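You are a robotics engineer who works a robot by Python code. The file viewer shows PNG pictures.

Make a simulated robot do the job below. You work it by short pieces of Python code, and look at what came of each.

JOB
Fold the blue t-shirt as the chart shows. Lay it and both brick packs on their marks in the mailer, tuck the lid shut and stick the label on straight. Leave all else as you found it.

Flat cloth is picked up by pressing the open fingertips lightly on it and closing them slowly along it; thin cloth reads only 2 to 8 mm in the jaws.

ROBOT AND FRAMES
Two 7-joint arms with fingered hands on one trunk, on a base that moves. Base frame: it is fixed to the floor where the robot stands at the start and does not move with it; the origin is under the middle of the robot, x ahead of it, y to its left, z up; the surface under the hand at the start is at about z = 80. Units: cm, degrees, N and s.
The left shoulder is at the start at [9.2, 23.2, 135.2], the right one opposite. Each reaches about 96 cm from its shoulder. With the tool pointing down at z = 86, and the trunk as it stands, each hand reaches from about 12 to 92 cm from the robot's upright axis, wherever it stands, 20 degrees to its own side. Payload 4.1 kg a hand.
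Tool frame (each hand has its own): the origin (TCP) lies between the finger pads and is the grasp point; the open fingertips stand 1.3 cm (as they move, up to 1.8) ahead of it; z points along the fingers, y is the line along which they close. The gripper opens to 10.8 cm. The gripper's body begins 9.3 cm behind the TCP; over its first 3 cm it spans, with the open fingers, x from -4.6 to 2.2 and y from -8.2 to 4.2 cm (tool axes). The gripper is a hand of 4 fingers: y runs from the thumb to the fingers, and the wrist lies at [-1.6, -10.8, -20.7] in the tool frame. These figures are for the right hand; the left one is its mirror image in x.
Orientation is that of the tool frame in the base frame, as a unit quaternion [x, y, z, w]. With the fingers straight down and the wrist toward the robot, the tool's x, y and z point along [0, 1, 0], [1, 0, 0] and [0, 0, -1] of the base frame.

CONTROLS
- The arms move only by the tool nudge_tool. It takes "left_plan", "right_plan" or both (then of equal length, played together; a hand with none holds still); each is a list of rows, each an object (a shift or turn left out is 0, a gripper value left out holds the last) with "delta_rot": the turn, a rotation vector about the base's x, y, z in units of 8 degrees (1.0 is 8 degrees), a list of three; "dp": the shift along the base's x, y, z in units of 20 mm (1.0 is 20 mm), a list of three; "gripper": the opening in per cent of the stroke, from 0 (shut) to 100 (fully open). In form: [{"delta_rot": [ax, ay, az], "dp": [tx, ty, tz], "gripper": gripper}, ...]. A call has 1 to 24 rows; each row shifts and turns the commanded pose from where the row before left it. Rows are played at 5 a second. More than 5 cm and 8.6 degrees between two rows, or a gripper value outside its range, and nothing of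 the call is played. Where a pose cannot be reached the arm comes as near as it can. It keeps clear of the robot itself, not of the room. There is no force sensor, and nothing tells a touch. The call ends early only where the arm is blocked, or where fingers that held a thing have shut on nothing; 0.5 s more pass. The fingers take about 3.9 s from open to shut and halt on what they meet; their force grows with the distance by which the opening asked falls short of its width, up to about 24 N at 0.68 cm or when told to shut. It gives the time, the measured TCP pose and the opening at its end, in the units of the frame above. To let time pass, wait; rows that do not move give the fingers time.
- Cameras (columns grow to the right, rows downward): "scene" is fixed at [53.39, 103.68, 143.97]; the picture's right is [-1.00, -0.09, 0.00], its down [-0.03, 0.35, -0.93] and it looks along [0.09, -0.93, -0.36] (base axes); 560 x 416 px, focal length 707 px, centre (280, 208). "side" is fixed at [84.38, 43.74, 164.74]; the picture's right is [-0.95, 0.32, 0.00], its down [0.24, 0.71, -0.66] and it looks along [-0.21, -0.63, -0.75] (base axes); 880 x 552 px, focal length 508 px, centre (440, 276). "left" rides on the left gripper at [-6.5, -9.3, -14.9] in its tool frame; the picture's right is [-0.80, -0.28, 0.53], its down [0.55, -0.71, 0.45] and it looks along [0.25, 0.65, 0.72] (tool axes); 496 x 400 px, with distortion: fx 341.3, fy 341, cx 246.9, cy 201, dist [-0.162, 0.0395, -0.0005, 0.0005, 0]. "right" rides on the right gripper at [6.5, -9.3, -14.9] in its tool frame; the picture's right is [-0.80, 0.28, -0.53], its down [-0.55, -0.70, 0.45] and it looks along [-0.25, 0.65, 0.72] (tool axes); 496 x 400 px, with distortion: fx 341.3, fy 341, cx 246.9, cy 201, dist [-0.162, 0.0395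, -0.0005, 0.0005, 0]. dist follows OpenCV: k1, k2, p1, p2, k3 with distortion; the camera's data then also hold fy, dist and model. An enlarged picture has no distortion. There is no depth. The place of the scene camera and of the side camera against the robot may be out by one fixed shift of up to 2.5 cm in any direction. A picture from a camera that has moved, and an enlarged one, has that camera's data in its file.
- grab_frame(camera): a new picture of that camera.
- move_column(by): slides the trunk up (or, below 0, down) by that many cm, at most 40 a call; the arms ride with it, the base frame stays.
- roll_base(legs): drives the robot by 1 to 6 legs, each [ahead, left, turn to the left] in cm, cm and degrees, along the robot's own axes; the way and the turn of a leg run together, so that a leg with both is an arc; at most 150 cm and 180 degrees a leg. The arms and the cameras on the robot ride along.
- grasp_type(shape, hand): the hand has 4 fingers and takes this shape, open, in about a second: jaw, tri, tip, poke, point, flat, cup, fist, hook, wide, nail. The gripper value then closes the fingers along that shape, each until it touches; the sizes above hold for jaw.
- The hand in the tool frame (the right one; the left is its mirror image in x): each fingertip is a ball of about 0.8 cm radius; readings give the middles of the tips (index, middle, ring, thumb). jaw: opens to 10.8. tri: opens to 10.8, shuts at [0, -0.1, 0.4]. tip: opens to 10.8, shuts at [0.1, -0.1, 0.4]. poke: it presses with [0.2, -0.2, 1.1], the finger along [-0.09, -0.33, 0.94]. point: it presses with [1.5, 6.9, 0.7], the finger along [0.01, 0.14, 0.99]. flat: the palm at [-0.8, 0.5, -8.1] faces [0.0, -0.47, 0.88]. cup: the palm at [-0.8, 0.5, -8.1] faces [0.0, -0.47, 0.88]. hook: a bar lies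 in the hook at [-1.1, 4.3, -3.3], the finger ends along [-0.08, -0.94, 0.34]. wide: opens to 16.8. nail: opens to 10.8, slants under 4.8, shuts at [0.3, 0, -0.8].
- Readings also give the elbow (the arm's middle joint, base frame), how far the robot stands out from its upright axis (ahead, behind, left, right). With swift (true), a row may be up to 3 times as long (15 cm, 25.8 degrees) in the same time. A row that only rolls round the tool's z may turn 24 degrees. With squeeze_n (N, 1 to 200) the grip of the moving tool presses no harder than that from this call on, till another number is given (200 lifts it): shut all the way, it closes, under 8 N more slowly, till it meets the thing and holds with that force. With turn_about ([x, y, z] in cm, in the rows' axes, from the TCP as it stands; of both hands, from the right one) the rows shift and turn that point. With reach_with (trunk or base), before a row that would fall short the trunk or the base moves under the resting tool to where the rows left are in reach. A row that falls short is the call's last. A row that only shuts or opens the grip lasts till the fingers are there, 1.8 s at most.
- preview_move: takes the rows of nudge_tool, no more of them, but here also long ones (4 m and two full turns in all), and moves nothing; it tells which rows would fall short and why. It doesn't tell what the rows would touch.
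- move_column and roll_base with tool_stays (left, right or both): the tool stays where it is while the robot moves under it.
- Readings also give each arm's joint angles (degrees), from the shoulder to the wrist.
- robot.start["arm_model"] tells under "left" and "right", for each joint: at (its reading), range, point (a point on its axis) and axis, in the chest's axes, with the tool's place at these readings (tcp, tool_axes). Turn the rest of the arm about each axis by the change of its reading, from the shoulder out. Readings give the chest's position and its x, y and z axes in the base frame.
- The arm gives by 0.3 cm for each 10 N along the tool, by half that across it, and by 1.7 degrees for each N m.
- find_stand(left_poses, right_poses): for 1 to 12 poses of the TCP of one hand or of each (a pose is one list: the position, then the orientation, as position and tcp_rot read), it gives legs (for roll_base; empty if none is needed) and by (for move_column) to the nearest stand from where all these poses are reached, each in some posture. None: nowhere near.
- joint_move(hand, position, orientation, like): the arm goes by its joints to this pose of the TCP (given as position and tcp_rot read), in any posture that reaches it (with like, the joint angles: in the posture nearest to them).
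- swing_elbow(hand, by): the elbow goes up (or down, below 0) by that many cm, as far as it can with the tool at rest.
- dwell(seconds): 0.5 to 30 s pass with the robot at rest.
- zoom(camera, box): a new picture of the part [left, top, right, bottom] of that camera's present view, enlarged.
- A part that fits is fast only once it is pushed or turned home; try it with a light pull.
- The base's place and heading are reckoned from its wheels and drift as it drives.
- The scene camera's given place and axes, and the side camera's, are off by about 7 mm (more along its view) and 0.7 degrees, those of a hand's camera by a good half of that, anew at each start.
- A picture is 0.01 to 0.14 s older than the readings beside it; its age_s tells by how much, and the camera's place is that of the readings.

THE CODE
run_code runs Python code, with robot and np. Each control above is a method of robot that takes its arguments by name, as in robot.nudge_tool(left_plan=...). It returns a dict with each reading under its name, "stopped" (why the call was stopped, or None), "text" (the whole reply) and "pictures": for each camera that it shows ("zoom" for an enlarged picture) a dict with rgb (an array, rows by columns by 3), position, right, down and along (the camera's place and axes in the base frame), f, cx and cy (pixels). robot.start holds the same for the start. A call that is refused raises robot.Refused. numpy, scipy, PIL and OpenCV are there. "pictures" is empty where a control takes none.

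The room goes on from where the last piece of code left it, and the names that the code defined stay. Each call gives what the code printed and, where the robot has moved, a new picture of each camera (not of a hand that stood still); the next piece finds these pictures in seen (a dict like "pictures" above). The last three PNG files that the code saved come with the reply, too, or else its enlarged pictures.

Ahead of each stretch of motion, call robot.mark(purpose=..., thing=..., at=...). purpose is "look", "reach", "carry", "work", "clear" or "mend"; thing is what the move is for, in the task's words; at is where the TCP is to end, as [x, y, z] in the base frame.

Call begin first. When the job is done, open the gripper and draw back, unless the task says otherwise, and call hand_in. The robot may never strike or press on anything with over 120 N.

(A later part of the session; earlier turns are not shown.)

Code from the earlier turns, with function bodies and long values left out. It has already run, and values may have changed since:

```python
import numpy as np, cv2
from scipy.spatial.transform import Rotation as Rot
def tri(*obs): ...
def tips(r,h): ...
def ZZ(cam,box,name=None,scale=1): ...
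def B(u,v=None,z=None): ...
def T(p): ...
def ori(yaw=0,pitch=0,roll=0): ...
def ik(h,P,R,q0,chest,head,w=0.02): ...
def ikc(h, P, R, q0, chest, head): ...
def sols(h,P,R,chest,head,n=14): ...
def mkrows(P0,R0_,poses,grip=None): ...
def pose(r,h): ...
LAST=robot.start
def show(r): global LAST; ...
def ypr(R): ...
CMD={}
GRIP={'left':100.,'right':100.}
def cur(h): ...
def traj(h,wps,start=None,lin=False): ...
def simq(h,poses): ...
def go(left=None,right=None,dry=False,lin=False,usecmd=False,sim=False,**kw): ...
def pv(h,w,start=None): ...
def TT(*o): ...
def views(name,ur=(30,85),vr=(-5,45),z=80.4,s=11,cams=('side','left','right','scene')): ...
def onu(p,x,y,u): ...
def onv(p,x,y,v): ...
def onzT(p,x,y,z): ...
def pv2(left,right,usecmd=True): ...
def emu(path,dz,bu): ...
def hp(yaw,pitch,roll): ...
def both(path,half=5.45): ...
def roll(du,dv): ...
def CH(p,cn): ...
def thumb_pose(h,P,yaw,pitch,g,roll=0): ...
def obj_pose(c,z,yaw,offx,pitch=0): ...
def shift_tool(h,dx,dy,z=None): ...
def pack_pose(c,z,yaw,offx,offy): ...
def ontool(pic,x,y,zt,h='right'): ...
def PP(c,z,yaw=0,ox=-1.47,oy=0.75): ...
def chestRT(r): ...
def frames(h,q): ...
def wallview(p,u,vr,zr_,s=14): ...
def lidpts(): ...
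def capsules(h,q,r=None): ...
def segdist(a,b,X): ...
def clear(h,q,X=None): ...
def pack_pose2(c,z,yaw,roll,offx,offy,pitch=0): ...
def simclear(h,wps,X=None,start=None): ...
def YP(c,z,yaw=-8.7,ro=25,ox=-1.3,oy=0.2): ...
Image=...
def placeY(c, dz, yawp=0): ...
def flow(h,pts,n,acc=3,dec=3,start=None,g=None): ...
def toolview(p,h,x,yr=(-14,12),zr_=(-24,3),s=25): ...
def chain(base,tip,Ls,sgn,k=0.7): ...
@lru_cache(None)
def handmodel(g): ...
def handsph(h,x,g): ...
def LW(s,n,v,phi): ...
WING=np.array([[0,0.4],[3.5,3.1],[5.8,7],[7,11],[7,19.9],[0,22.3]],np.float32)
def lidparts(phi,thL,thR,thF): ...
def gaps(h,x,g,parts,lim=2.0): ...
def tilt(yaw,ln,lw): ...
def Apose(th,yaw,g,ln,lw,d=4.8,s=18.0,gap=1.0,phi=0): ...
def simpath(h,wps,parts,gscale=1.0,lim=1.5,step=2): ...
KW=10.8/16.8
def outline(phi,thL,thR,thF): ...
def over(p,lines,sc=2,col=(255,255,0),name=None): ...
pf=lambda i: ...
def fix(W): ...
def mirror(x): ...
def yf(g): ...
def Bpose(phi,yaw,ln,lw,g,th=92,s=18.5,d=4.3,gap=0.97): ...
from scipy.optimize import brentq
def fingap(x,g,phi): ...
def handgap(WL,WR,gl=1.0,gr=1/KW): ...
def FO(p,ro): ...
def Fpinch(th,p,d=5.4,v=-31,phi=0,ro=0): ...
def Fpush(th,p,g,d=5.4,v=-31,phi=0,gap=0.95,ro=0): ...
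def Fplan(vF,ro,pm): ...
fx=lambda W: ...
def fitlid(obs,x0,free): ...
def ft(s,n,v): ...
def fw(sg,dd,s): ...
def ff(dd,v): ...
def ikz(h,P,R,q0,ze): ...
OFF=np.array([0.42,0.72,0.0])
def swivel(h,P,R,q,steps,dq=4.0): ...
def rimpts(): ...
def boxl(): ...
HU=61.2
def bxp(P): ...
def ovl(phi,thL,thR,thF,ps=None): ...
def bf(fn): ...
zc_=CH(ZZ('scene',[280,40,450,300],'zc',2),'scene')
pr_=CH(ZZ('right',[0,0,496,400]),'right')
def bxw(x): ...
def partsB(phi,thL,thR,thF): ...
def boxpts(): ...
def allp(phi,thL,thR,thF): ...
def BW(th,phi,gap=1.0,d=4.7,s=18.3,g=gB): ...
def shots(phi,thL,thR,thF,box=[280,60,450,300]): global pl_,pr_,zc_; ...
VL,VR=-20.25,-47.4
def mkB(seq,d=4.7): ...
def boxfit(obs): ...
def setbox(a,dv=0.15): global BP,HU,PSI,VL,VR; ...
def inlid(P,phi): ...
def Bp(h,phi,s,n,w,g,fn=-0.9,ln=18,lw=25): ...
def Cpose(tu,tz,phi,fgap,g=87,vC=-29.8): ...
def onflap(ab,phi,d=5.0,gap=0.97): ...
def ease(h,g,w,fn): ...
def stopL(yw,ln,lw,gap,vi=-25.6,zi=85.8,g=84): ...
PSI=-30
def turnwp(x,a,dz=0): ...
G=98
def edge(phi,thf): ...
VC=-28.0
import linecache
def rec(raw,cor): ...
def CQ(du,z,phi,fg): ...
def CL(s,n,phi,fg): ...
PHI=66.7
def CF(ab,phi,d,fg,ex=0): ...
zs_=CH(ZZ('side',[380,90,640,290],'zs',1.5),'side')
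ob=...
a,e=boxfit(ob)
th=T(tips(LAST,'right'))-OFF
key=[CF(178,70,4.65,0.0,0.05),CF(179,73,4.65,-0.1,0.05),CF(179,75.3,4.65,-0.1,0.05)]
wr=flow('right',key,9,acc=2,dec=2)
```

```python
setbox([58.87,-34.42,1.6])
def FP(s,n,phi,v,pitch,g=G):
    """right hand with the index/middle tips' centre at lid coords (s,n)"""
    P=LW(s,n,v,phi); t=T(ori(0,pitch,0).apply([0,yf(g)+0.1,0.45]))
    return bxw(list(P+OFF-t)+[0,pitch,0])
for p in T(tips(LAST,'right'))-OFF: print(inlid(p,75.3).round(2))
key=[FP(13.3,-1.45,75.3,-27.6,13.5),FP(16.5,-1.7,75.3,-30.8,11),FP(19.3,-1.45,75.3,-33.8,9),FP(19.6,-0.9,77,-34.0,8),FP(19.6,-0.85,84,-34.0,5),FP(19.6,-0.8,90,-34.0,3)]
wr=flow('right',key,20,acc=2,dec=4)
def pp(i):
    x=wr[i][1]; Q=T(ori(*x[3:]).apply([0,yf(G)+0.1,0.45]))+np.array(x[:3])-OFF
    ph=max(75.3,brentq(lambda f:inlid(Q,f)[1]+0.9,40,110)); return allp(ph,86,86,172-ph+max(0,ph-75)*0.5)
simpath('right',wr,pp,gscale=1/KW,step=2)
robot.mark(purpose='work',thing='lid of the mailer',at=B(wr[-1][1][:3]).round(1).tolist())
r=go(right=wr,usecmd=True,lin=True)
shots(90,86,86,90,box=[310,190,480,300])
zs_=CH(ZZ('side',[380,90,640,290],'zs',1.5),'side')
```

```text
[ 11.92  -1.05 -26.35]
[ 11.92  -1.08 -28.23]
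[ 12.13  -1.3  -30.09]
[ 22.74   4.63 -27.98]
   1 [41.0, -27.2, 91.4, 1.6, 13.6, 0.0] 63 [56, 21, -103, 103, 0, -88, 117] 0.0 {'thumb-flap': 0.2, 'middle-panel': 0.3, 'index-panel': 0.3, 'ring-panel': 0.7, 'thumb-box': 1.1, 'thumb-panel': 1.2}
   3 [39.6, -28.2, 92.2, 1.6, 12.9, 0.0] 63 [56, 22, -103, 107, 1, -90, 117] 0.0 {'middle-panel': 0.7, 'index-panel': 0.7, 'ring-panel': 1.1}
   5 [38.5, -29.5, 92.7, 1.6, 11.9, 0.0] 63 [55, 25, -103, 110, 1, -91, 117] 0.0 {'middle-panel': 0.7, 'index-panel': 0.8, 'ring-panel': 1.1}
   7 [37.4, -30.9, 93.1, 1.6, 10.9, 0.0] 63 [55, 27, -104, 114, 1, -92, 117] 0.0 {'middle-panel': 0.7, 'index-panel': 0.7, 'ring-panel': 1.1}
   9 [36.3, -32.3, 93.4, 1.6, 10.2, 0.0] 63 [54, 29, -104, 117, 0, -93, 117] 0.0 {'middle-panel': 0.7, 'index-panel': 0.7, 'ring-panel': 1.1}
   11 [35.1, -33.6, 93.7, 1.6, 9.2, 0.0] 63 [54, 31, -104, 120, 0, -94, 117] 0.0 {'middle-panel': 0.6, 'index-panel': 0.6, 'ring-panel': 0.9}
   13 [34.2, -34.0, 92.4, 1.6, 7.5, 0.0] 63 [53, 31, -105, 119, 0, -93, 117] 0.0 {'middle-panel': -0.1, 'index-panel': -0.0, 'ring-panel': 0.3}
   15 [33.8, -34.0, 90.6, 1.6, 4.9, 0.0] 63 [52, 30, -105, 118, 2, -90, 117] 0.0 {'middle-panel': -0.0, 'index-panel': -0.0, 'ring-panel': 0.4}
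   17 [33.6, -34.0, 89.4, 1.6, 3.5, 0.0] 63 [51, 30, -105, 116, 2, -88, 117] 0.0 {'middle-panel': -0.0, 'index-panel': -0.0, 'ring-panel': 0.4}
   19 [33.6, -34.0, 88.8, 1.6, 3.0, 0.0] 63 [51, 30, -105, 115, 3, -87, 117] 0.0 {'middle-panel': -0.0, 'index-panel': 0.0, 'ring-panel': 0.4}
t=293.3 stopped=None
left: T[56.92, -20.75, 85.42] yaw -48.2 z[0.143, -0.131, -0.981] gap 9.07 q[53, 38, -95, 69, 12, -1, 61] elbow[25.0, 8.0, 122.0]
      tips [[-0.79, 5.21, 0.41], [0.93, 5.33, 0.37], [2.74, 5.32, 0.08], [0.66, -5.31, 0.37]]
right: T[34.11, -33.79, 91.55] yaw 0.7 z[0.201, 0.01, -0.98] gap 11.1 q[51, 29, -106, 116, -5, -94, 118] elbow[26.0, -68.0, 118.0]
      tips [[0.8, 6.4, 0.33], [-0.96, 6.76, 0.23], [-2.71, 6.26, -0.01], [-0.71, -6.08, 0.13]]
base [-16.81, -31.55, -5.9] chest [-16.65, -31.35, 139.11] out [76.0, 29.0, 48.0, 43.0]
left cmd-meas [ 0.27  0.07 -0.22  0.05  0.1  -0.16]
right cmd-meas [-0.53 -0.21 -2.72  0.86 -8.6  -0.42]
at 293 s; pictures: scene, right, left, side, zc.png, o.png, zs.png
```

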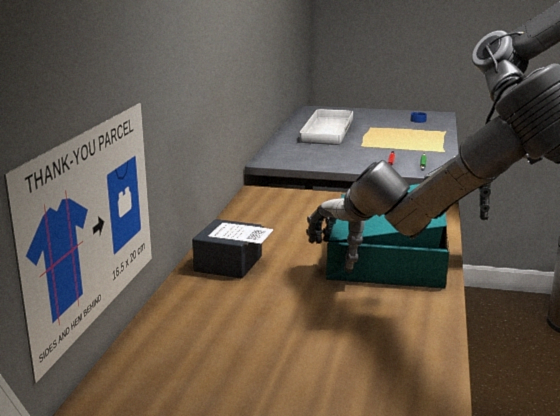

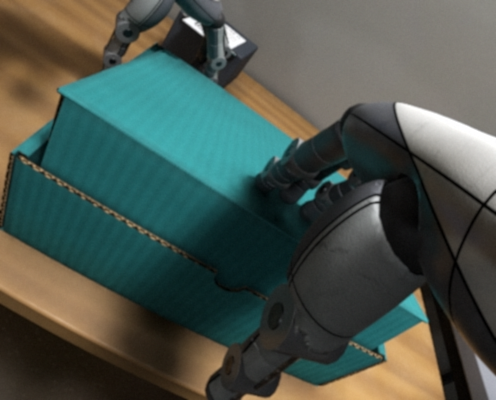

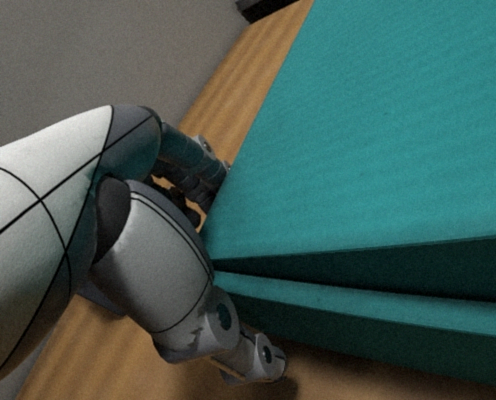

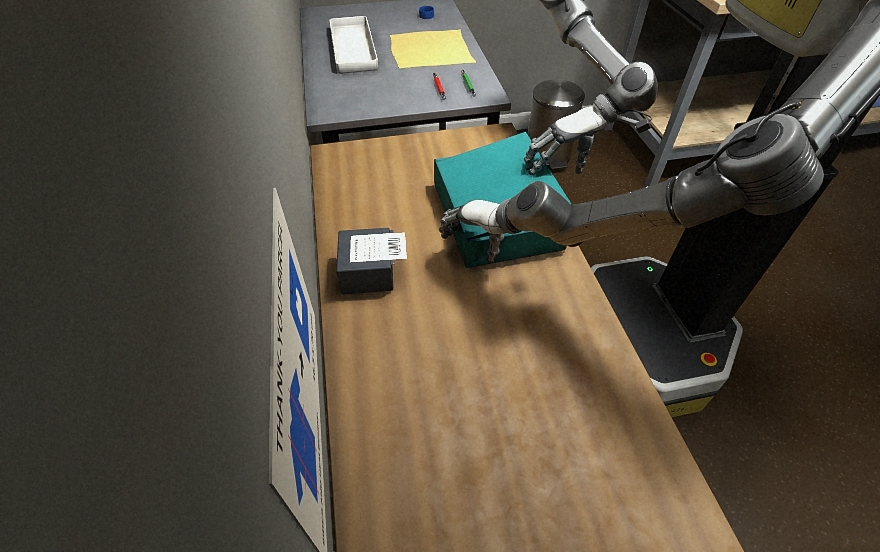

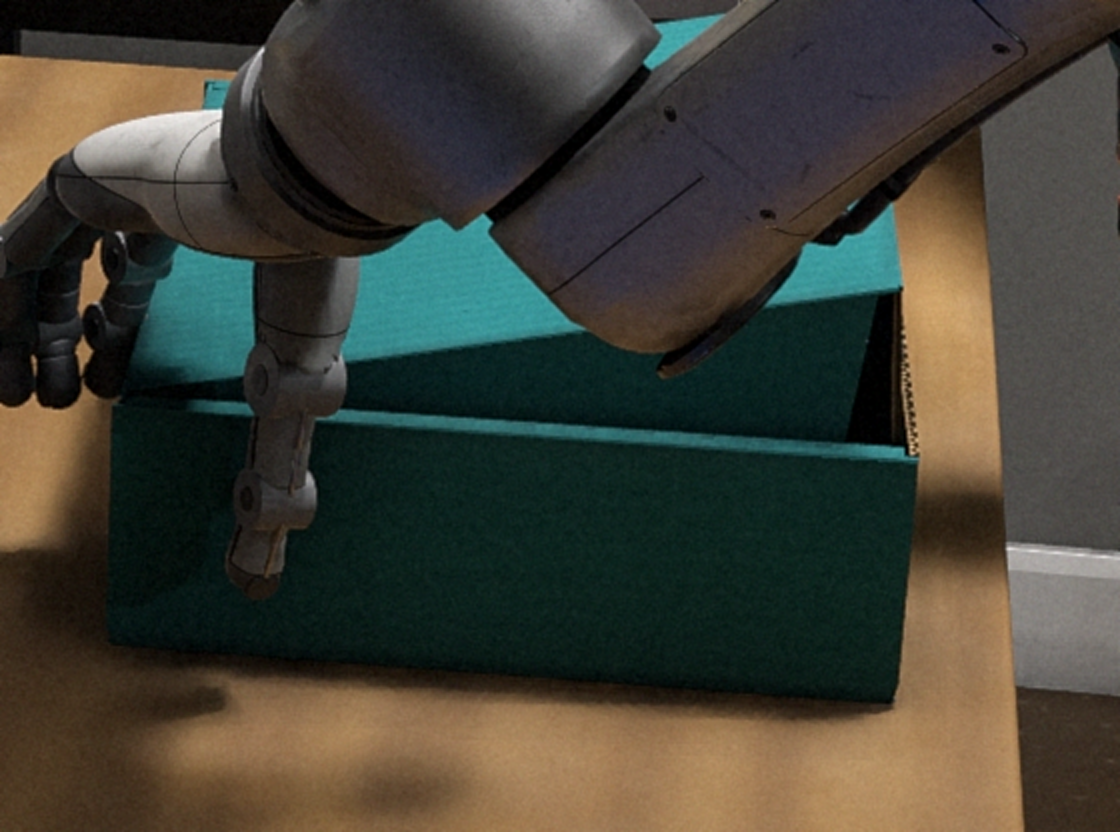

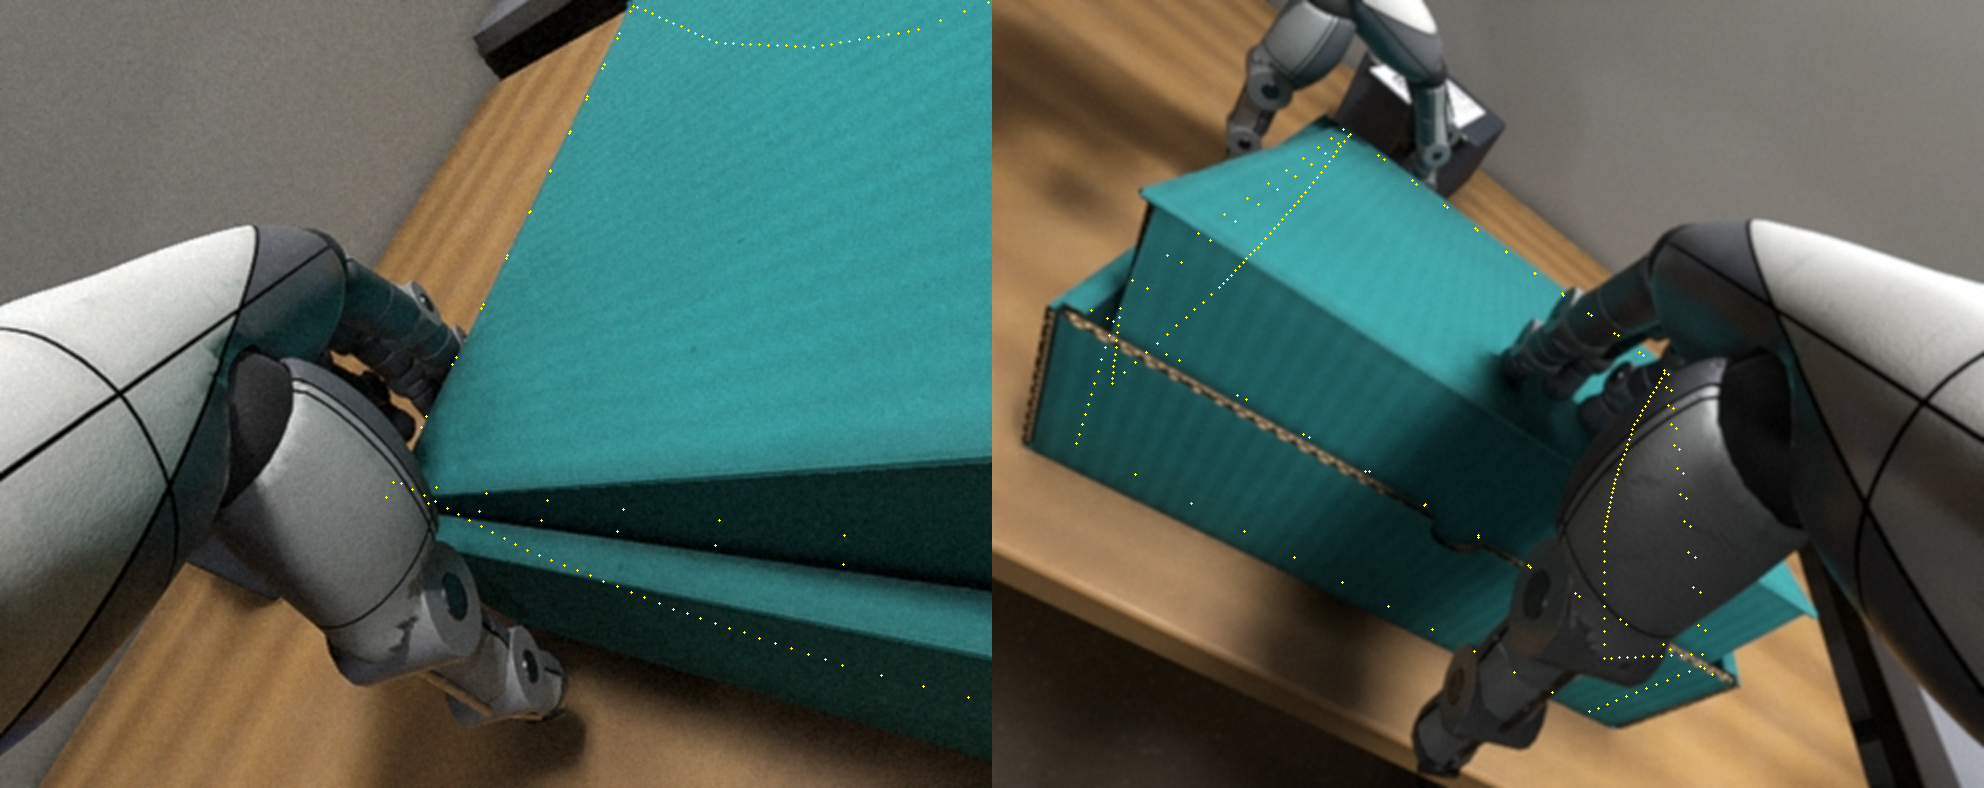

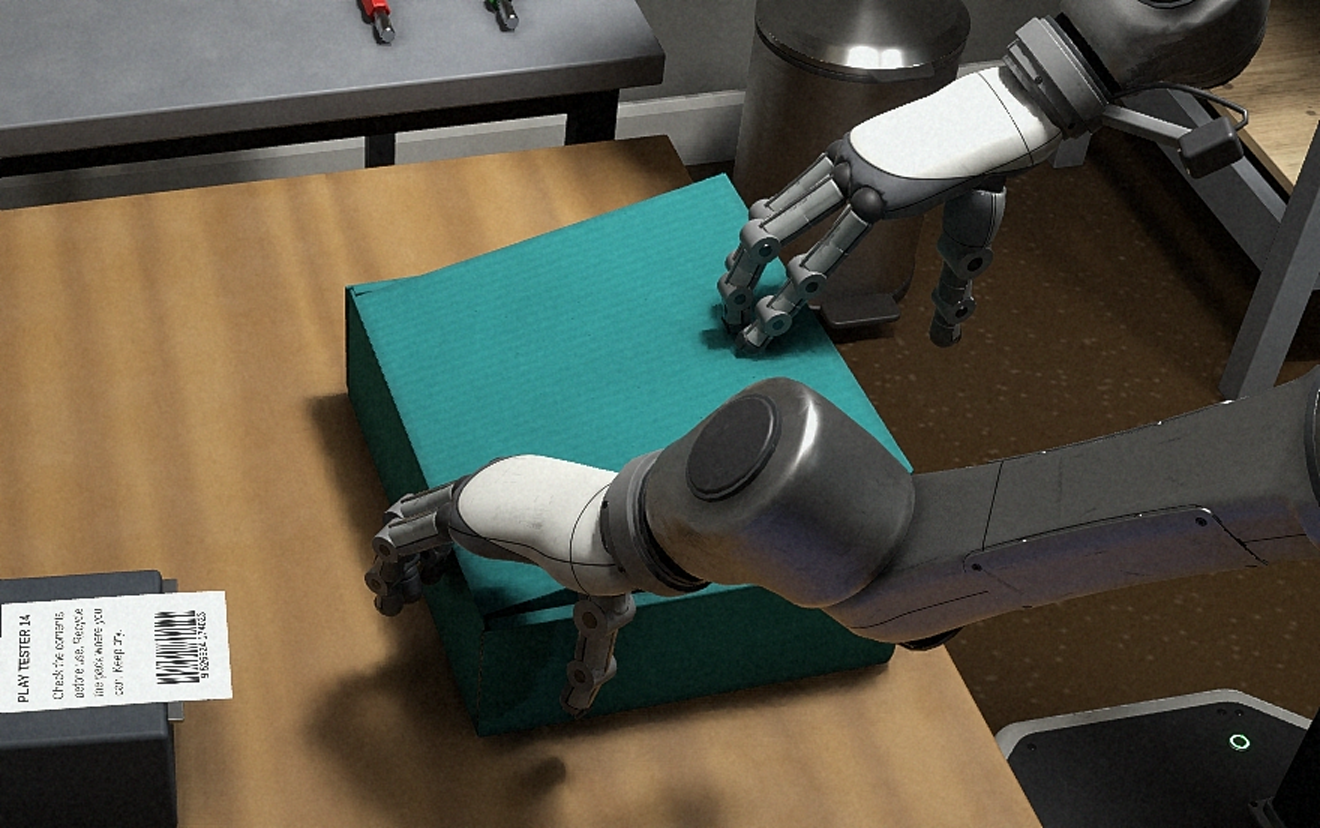

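```python
ks=sorted([k for k in linecache.cache if k.startswith('code')],key=lambda s:int(s[4:]))
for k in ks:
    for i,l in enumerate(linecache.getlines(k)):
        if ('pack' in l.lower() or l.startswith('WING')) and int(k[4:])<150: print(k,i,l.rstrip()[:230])
print(WING)
def boost(p,name,gam=0.45,sc=2):
    im=cv2.resize(p['rgb'],None,fx=sc,fy=sc,interpolation=cv2.INTER_CUBIC).astype(float)/255
    Image.fromarray((np.clip(im,0,1)**gam*255).astype(np.uint8)).save(name+'.png')
za=CH(ZZ('scene',[420,215,460,255]),'scene'); boost(za,'za')
zb=CH(ZZ('right',[0,60,150,200]),'right'); boost(zb,'zb')
zd=CH(ZZ('right',[310,270,450,400]),'right'); boost(zd,'zd')
```

```text
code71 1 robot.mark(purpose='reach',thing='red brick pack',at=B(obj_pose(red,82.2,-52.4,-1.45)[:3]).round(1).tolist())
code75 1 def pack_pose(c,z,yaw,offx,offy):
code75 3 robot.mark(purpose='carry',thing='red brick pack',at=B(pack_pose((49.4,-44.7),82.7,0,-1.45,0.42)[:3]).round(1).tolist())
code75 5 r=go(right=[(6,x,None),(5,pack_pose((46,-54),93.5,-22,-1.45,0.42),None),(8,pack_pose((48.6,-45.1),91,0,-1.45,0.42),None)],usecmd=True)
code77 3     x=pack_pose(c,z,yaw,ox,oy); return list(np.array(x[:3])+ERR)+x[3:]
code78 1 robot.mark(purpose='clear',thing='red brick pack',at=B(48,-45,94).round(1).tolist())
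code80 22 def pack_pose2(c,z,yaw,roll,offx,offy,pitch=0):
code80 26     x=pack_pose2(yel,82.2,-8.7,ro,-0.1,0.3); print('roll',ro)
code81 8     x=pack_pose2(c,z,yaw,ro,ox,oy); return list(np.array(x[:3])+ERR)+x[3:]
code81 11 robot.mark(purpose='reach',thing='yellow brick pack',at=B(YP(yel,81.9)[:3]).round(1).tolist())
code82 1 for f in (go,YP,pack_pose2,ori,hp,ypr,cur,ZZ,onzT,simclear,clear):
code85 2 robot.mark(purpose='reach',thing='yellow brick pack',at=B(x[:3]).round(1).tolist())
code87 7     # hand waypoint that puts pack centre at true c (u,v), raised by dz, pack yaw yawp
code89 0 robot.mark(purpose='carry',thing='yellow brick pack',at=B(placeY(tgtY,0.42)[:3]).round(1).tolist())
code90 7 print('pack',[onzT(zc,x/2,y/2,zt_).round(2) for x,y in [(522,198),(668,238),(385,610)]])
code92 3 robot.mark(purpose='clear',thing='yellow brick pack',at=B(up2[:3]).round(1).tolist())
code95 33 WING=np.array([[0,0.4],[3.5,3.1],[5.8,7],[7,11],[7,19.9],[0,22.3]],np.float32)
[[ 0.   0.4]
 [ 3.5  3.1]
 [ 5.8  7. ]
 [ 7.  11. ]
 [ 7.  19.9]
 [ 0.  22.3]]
at 293 s; pictures: za.png, zb.png, zd.png
```

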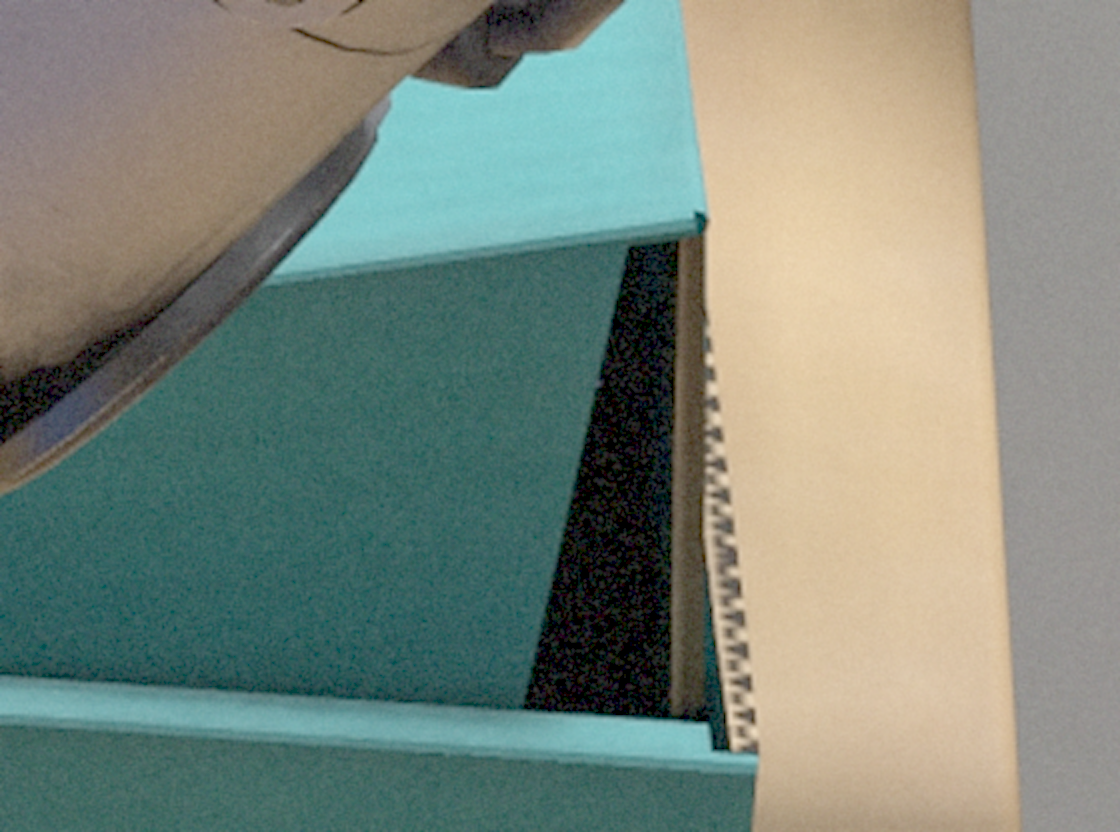

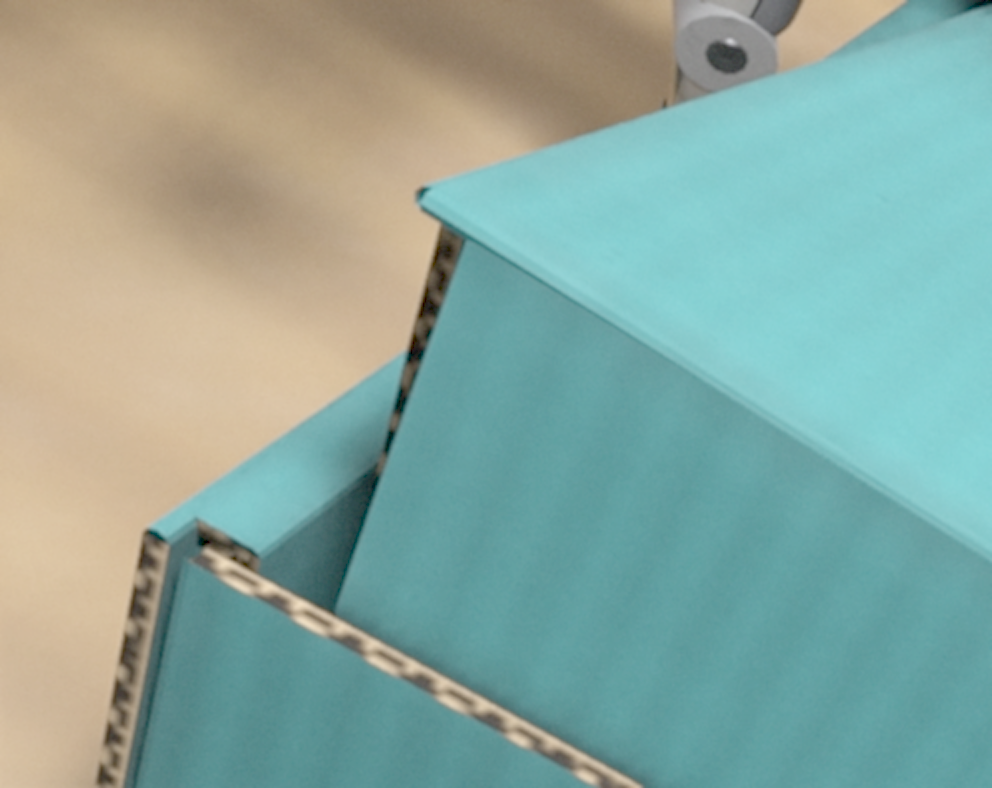

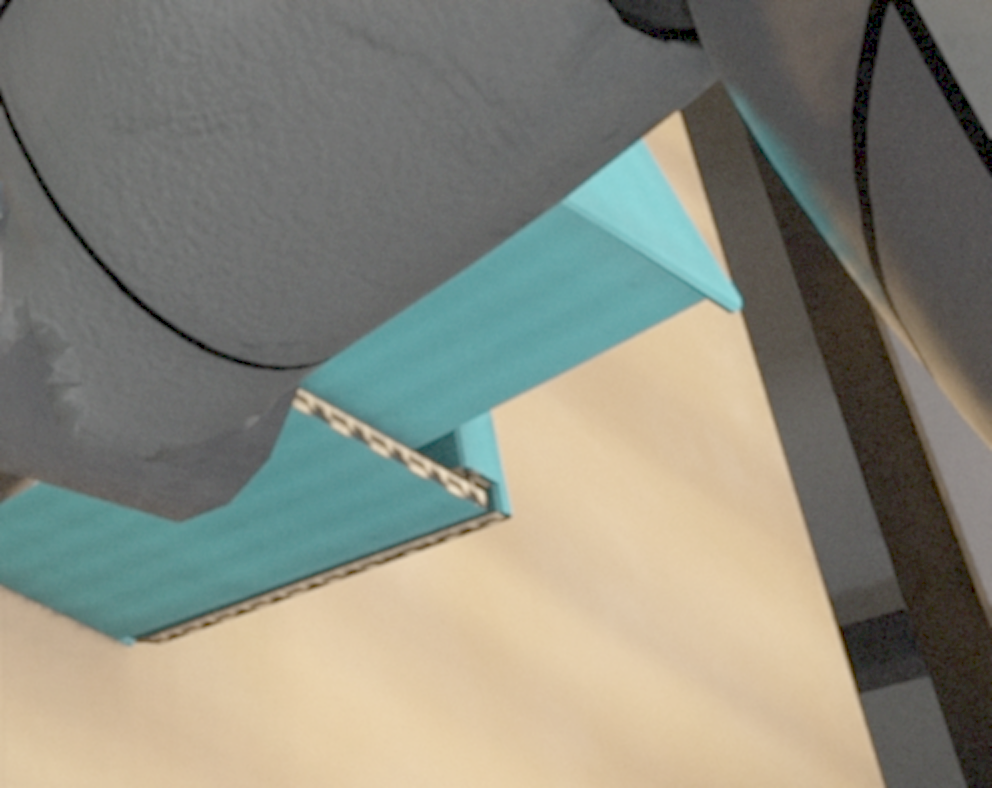

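```python
import os,time
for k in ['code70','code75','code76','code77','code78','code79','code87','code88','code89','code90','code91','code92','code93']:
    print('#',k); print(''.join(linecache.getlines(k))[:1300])
print(os.getcwd()); print([(f,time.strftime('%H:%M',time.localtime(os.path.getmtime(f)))) for f in sorted(os.listdir('.'),key=os.path.getmtime) if f.endswith('.png')])
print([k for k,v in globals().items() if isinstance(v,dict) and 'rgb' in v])
```

```text
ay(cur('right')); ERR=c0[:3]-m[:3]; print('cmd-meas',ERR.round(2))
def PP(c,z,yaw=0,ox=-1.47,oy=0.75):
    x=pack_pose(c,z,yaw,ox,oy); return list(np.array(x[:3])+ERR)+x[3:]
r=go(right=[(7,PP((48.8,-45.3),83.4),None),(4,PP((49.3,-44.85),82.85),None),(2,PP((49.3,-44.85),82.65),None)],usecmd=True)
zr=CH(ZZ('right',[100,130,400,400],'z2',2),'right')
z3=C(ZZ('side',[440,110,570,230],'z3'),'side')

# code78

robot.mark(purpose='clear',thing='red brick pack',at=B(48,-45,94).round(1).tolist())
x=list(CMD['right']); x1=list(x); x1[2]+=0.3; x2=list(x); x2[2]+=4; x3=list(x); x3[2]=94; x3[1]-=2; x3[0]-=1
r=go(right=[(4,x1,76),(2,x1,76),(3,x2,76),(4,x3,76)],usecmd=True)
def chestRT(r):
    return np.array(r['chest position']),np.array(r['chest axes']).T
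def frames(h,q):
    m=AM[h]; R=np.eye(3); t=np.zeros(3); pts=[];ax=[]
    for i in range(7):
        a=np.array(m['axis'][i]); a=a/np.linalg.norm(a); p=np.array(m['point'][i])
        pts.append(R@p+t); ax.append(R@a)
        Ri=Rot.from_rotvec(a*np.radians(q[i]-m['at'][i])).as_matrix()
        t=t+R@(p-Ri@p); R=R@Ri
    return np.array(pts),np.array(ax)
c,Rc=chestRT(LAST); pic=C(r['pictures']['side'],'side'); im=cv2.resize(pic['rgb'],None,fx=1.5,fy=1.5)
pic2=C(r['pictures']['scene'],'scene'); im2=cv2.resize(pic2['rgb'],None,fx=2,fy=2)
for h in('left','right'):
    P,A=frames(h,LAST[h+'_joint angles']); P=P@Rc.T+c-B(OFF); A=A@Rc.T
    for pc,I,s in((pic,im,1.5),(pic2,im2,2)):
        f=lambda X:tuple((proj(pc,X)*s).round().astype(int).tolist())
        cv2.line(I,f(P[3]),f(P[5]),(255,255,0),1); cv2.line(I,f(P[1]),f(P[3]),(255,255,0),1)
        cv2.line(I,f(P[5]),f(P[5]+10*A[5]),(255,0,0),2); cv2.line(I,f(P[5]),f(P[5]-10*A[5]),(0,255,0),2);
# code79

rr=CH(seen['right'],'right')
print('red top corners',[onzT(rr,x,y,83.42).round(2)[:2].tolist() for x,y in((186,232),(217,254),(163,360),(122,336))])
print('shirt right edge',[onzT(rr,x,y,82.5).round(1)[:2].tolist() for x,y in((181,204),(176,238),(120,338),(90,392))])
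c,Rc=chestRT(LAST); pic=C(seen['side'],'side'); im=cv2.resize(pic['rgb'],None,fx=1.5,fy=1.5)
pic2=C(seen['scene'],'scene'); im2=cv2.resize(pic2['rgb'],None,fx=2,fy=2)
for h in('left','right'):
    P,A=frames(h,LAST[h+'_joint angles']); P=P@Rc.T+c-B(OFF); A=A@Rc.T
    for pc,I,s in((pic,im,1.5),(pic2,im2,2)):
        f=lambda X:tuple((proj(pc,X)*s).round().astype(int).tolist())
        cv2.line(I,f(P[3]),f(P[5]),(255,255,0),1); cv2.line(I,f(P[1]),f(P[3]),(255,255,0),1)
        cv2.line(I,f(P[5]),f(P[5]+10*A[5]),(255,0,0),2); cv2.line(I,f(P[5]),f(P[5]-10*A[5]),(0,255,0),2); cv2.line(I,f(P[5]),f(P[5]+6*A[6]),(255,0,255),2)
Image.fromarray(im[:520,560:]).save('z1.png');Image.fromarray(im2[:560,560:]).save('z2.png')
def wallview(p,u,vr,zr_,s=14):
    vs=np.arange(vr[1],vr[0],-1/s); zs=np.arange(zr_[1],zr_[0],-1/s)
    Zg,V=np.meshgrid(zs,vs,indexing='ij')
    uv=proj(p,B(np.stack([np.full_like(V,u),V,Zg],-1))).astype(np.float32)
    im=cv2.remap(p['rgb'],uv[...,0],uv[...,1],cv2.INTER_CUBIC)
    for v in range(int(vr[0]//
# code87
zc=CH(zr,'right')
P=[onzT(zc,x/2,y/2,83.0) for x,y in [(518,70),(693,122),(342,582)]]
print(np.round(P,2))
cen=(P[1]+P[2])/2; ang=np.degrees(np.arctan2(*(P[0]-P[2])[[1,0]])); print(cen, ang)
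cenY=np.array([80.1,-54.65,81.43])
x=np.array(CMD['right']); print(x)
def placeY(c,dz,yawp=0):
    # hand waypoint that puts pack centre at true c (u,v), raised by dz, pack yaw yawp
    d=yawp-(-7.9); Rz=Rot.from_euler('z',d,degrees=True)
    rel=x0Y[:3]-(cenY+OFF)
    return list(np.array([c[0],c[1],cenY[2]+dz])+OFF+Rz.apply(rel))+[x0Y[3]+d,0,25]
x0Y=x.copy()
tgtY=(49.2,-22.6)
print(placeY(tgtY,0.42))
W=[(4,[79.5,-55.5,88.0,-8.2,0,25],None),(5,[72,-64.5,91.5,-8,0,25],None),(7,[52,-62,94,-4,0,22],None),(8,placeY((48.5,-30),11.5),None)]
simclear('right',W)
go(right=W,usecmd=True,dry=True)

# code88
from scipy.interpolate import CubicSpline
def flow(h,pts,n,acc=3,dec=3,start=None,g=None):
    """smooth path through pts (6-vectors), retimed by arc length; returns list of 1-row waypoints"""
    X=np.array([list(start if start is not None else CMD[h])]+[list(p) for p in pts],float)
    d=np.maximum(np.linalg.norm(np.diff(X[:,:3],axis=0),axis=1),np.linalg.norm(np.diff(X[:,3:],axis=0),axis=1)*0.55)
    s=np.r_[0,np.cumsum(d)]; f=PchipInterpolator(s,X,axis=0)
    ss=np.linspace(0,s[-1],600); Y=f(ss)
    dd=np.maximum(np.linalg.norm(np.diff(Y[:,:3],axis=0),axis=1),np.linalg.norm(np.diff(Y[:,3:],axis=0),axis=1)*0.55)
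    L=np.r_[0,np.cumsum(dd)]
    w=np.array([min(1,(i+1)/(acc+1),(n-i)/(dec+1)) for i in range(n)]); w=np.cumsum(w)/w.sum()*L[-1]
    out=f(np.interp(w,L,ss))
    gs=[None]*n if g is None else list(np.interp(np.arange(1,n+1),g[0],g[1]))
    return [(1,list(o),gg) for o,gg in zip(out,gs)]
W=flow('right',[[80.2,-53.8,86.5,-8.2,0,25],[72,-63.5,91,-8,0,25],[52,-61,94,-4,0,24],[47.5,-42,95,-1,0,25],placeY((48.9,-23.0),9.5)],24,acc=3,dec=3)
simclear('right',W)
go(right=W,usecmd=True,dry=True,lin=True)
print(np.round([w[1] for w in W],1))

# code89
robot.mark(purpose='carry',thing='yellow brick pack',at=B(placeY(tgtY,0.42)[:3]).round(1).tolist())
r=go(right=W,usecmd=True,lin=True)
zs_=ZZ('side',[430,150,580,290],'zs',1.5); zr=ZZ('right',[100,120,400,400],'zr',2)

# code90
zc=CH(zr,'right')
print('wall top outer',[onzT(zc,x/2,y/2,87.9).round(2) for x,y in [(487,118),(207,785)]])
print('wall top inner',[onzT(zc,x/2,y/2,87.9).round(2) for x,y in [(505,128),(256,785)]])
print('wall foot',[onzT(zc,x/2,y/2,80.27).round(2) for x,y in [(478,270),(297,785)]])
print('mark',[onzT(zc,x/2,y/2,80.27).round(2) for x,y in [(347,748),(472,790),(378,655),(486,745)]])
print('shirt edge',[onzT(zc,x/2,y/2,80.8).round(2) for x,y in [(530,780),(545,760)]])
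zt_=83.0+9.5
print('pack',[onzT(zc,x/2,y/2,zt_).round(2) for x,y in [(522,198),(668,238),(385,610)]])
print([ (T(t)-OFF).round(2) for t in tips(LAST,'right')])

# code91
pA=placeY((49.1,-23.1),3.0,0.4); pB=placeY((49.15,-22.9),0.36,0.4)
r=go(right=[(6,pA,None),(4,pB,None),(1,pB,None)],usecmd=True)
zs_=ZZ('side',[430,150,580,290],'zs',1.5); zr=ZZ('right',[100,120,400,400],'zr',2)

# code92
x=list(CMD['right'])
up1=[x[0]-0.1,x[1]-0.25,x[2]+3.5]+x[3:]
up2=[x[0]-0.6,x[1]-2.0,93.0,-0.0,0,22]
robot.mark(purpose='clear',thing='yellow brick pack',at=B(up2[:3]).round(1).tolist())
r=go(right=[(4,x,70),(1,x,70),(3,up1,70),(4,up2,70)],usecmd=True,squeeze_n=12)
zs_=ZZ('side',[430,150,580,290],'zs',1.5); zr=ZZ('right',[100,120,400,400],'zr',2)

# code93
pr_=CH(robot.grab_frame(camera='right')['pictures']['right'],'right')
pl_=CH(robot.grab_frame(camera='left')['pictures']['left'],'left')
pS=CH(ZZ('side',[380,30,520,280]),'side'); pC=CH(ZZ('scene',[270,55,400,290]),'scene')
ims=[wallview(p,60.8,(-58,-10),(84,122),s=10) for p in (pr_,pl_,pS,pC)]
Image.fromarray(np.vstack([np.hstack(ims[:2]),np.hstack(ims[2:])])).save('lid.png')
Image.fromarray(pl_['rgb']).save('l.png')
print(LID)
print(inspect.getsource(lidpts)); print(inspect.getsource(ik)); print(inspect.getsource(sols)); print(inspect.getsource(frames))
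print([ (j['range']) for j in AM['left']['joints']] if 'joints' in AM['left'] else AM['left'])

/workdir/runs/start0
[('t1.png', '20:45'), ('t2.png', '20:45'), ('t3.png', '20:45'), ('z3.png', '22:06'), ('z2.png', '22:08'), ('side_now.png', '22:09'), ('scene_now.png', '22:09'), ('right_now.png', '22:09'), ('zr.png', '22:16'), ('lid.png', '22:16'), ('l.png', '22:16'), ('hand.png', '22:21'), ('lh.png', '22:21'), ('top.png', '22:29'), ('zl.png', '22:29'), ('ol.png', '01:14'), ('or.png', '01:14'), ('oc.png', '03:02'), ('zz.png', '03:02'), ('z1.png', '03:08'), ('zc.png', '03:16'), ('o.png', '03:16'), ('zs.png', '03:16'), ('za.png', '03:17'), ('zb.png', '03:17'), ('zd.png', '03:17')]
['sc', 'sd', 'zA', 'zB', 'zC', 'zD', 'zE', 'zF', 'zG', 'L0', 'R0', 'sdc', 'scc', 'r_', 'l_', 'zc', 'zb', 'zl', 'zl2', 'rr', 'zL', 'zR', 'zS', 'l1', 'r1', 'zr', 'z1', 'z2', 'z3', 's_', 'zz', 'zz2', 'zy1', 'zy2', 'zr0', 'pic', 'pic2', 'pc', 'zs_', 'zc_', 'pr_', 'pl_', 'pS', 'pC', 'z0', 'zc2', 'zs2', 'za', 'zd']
at 293 s; pictures: none, as the robot has not moved
```

View /workdir/runs/start0/zr.png

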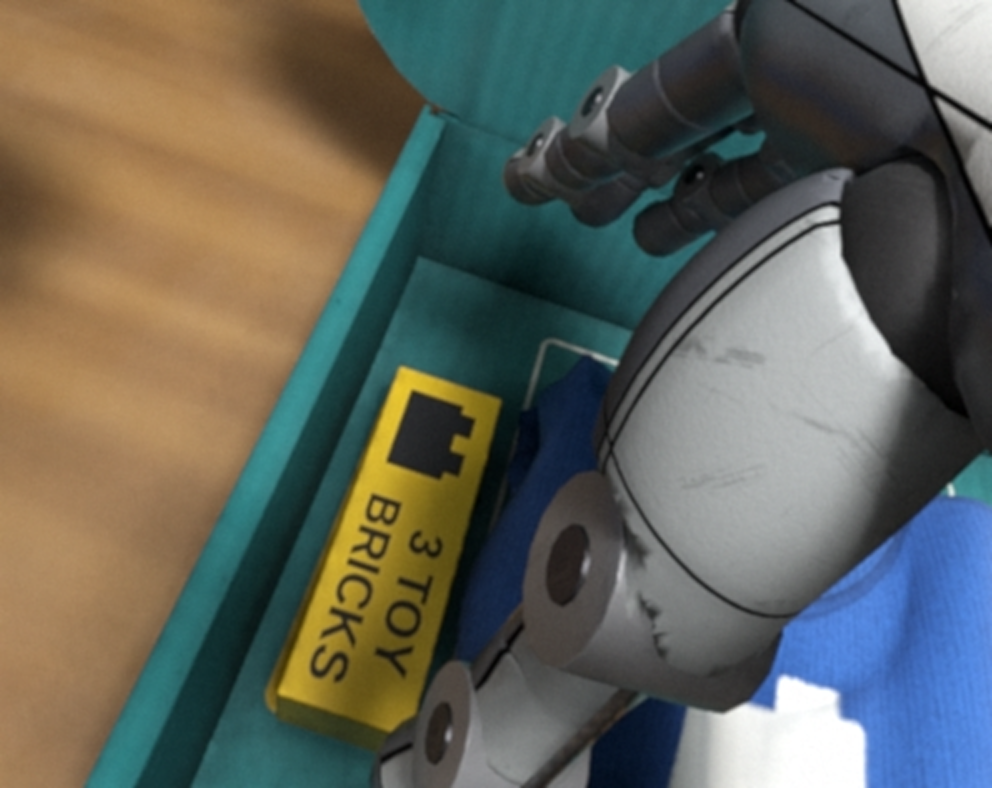

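View /workdir/runs/start0/top.png

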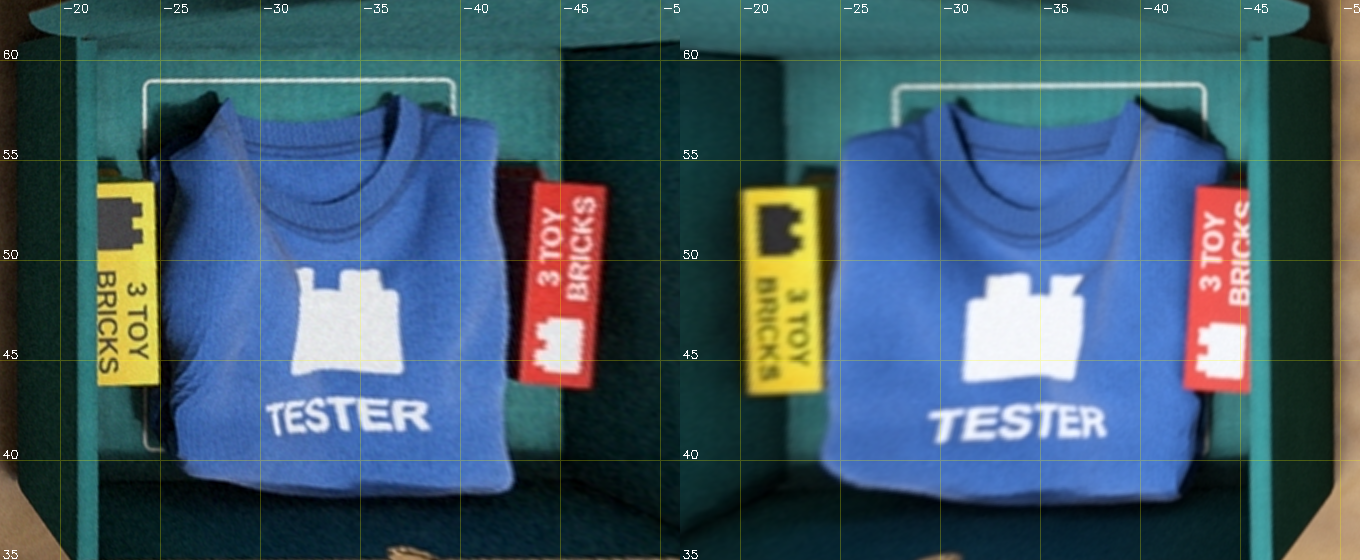

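View /workdir/runs/start0/side_now.png

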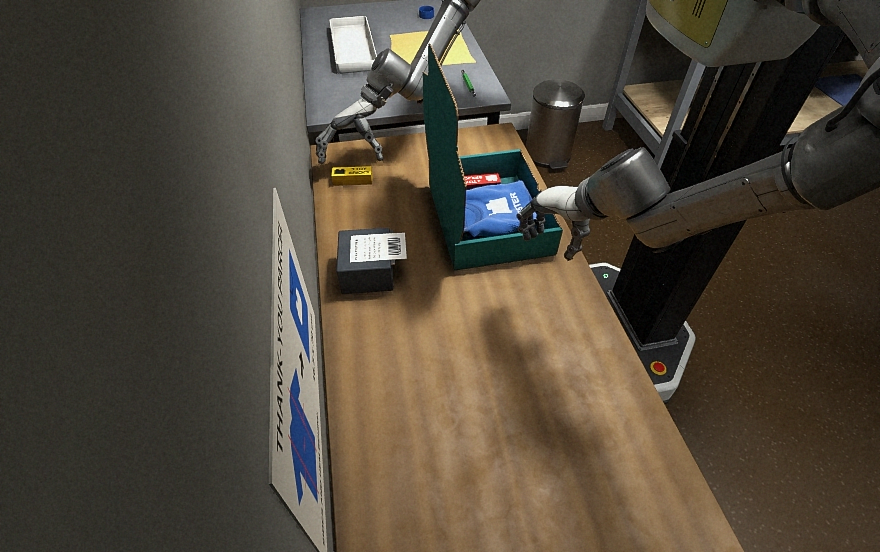

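View /workdir/runs/start0/right_now.png

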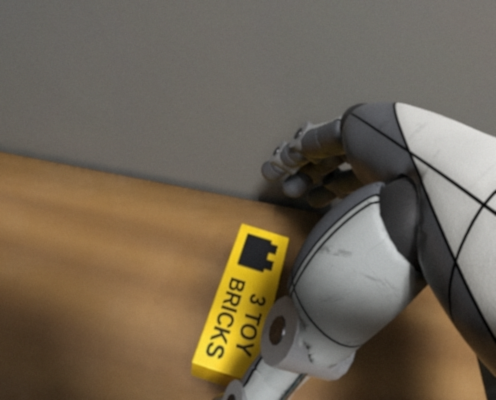

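```python
ob=[(zs_,483/1.5,628/1.5,'LBt'),(zs_,477/1.5,735/1.5,'LBb'),(zs_,891/1.5,661/1.5,'LFb'),(zs_,346/1.5,287/1.5,'RBt'),(zc_,918/2,459/2,'LFt'),(zc_,894/2,703/2,'LFb'),(zc_,112/2,405/2,'LBt'),(zc_,108/2,643/2,'LBb')]
a,e=boxfit(ob); print(a,e); setbox(a,0)
def inbox(P): 
    c=np.array([HU,(VL+VR)/2,0]); return (np.array(P)-c)@Rot.from_euler('z',PSI,degrees=True).as_matrix()
def tr(*o):
    X,e=tri(*o)[:2]; return inbox(T(X)).round(2),np.round(e,2)
print('L crease',tr((zb,420/2,198/2),(za,706/2,222/2),(zs_,912/1.5,470/1.5)))
print('R crease',tr((zd,740/2,305/2),(zs_,724/1.5,174/1.5)))
print('LFt',tr((zb,147/2,533/2),(za,758/2,764/2)))
def onplane(p,x,y,n,d):
    """ray hit with plane n.X=d in box coords"""
    o=inbox(T(p['position'])); r=np.array(p['along'])+np.array(p['right'])*(x-p['cx'])/p['f']+np.array(p['down'])*(y-p['cy'])/p['f']
    r=inbox(T(np.array(p['position'])+r))-o; n=np.array(n,float); return o+r*(d-n@o)/(n@r)
for nm,p,x,y in[('Lcr',zb,420,198),('LFt',zb,147,533),('Lin',zb,259,556),('flapLtop',zb,465,240),('flapLrim',zb,336,608),('Rcr',zd,740,305),('RFt',zd,510,514),('flapRtop',zd,706,299),('flapRrim',zd,413,446)]:
    print(nm,onplane(p,x/2,y/2,[1,0,0],-22.85 if 'cr' in nm or 'top' in nm else -23.4 if 'Ft' in nm else -22.95).round(2))
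print('cam',inbox(T(zb['position'])).round(2))
for x,y in[(628,250),(527,707)]: print('wing edge scene',onplane(za,x/2,y/2,[0,1,0],13.6).round(2))
```

```text
[ 58.73 -34.37   2.1 ] 0.14
L crease (array([-22.62,  13.93,  92.9 ]), array([0.04, 0.06, 0.08]))
R crease (array([-22.45, -13.51,  93.2 ]), array([0.21, 0.21]))
LFt (array([-23.51,  15.15,  87.95]), array([0.04, 0.04]))
Lcr [-22.85  13.86  93.09]
LFt [-23.4   15.23  87.77]
Lin [-22.95  14.36  87.8 ]
flapLtop [-22.85  13.4   92.96]
flapLrim [-22.95  13.48  87.69]
Rcr [-22.85 -13.07  93.66]
RFt [-23.4  -14.65  88.61]
flapRtop [-22.85 -12.7   93.44]
flapRrim [-22.95 -13.08  88.32]
cam [-36.9    7.53 104.22]
wing edge scene [-22.01  13.6   92.4 ]
wing edge scene [-21.44  13.6   87.73]
at 293 s; pictures: none, as the robot has not moved
```

```python
setbox([58.73,-34.37,2.1],0.1)
for ph in (66,60,50): print(ph,gaps('left',CMD['left'],84,allp(ph,86,86,75),3))
PH=50
q0=np.array(LAST['left_joint angles'],float); chs=np.array(LAST['chest position']); hd=LAST['robot x, y, heading'][2]
for yw,ln,lw,vi,zi in[(-50,8,22,VL-5.0,85.8),(-50,4,26,VL-5,86),(-55,4,22,VL-5,85.8),(-60,4,20,VL-5,85.8),(-60,0,24,VL-5,86),(-65,4,18,VL-5,85.8),(-50,0,30,VL-4.5,86.3)]:
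    x=stopL(yw,ln,lw,0.05,vi=vi,zi=zi)
    q,ep,er,pts=ik('left',B(x[:3]),ori(*x[3:]),q0,chs,hd)
    P,Rr,N=handsph('left',x,84)
    print((yw,ln,lw),np.round(x,1).tolist(),q.round().astype(int).tolist(),round(ep,1),'low',round((P[:,2]-Rr).min(),1),gaps('left',x,84,allp(50,86,86,75),3))
```

```text
66 {'index-panel': 0.2, 'index-box': 0.2, 'thumb-box': 1.5, 'middle-box': 1.7, 'middle-panel': 1.9, 'thumb-wingL': 2.5, 'thumb-panel': 2.7}
60 {'index-panel': 0.2, 'index-box': 0.2, 'thumb-box': 1.5, 'middle-box': 1.7, 'middle-panel': 1.9, 'thumb-wingL': 2.3, 'thumb-panel': 2.4, 'cam-wingL': 2.8, 'cam-panel': 2.9}
50 {'index-panel': 0.2, 'index-box': 0.2, 'thumb-box': 1.5, 'middle-box': 1.7, 'middle-panel': 1.9, 'thumb-wingL': 1.9, 'thumb-panel': 2.0, 'palm-wingL': 2.4, 'cam-wingL': 2.4, 'palm-panel': 2.5, 'cam-panel': 2.9}
(-50, 8, 22) [57.0, -20.8, 84.1, -47.9, 21.9, -8.2] [46, 34, -86, 57, 17, 16, 55] 0.0 low 81.0 {'index-panel': 0.1, 'index-box': 0.1, 'thumb-box': 0.9, 'middle-box': 1.5, 'middle-panel': 1.8, 'palm-panel': 1.9, 'palm-wingL': 1.9, 'index-wingL': 2.0, 'ring-box': 2.8}
(-50, 4, 26) [57.0, -20.8, 84.2, -49.7, 22.8, -13.5] [49, 32, -92, 51, 21, 25, 60] 0.0 low 81.0 {'index-box': 0.1, 'index-panel': 0.2, 'thumb-box': 0.8, 'middle-box': 1.5, 'middle-panel': 1.9, 'index-wingL': 2.2, 'palm-wingL': 2.4, 'palm-panel': 2.5, 'ring-box': 2.9}
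(-55, 4, 22) [57.4, -20.5, 84.2, -53.8, 20.4, -9.3] [52, 32, -97, 49, 19, 26, 61] 0.0 low 81.2 {'index-box': 0.1, 'index-panel': 0.2, 'thumb-box': 1.5, 'middle-box': 1.6, 'middle-panel': 2.0, 'index-wingL': 2.4, 'palm-panel': 2.6, 'palm-wingL': 2.6}
(-60, 4, 20) [57.8, -20.2, 84.4, -58.3, 19.3, -6.6] [54, 30, -101, 45, 17, 31, 60] 0.0 low 81.5 {'index-box': 0.1, 'index-panel': 0.2, 'middle-box': 1.7, 'middle-panel': 2.0, 'thumb-box': 2.0, 'index-wingL': 2.6, 'palm-panel': 2.8, 'palm-wingL': 2.8}
(-60, 0, 24) [57.9, -20.3, 84.3, -60.1, 21.1, -11.7] [54, 25, -107, 33, 21, 43, 65] 0.0 low 81.3 {'index-box': 0.1, 'index-panel': 0.3, 'middle-box': 1.7, 'thumb-box': 1.8, 'middle-panel': 2.1, 'index-wingL': 2.7}
(-65, 4, 18) [58.2, -20.0, 84.5, -62.9, 18.0, -4.0] [56, 28, -105, 40, 16, 36, 60] 0.0 low 81.8 {'index-panel': 0.1, 'index-box': 0.1, 'middle-box': 1.7, 'middle-panel': 2.0, 'thumb-box': 2.4, 'index-wingL': 2.8}
(-50, 0, 30) [57.0, -20.4, 84.4, -51.9, 23.9, -18.7] [50, 29, -98, 42, 23, 36, 66] 0.0 low 81.1 {'index-box': 0.1, 'index-panel': 0.3, 'thumb-box': 1.2, 'middle-box': 1.5, 'middle-panel': 2.0, 'index-wingL': 2.3, 'ring-box': 2.9}
at 293 s; pictures: none, as the robot has not moved
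```

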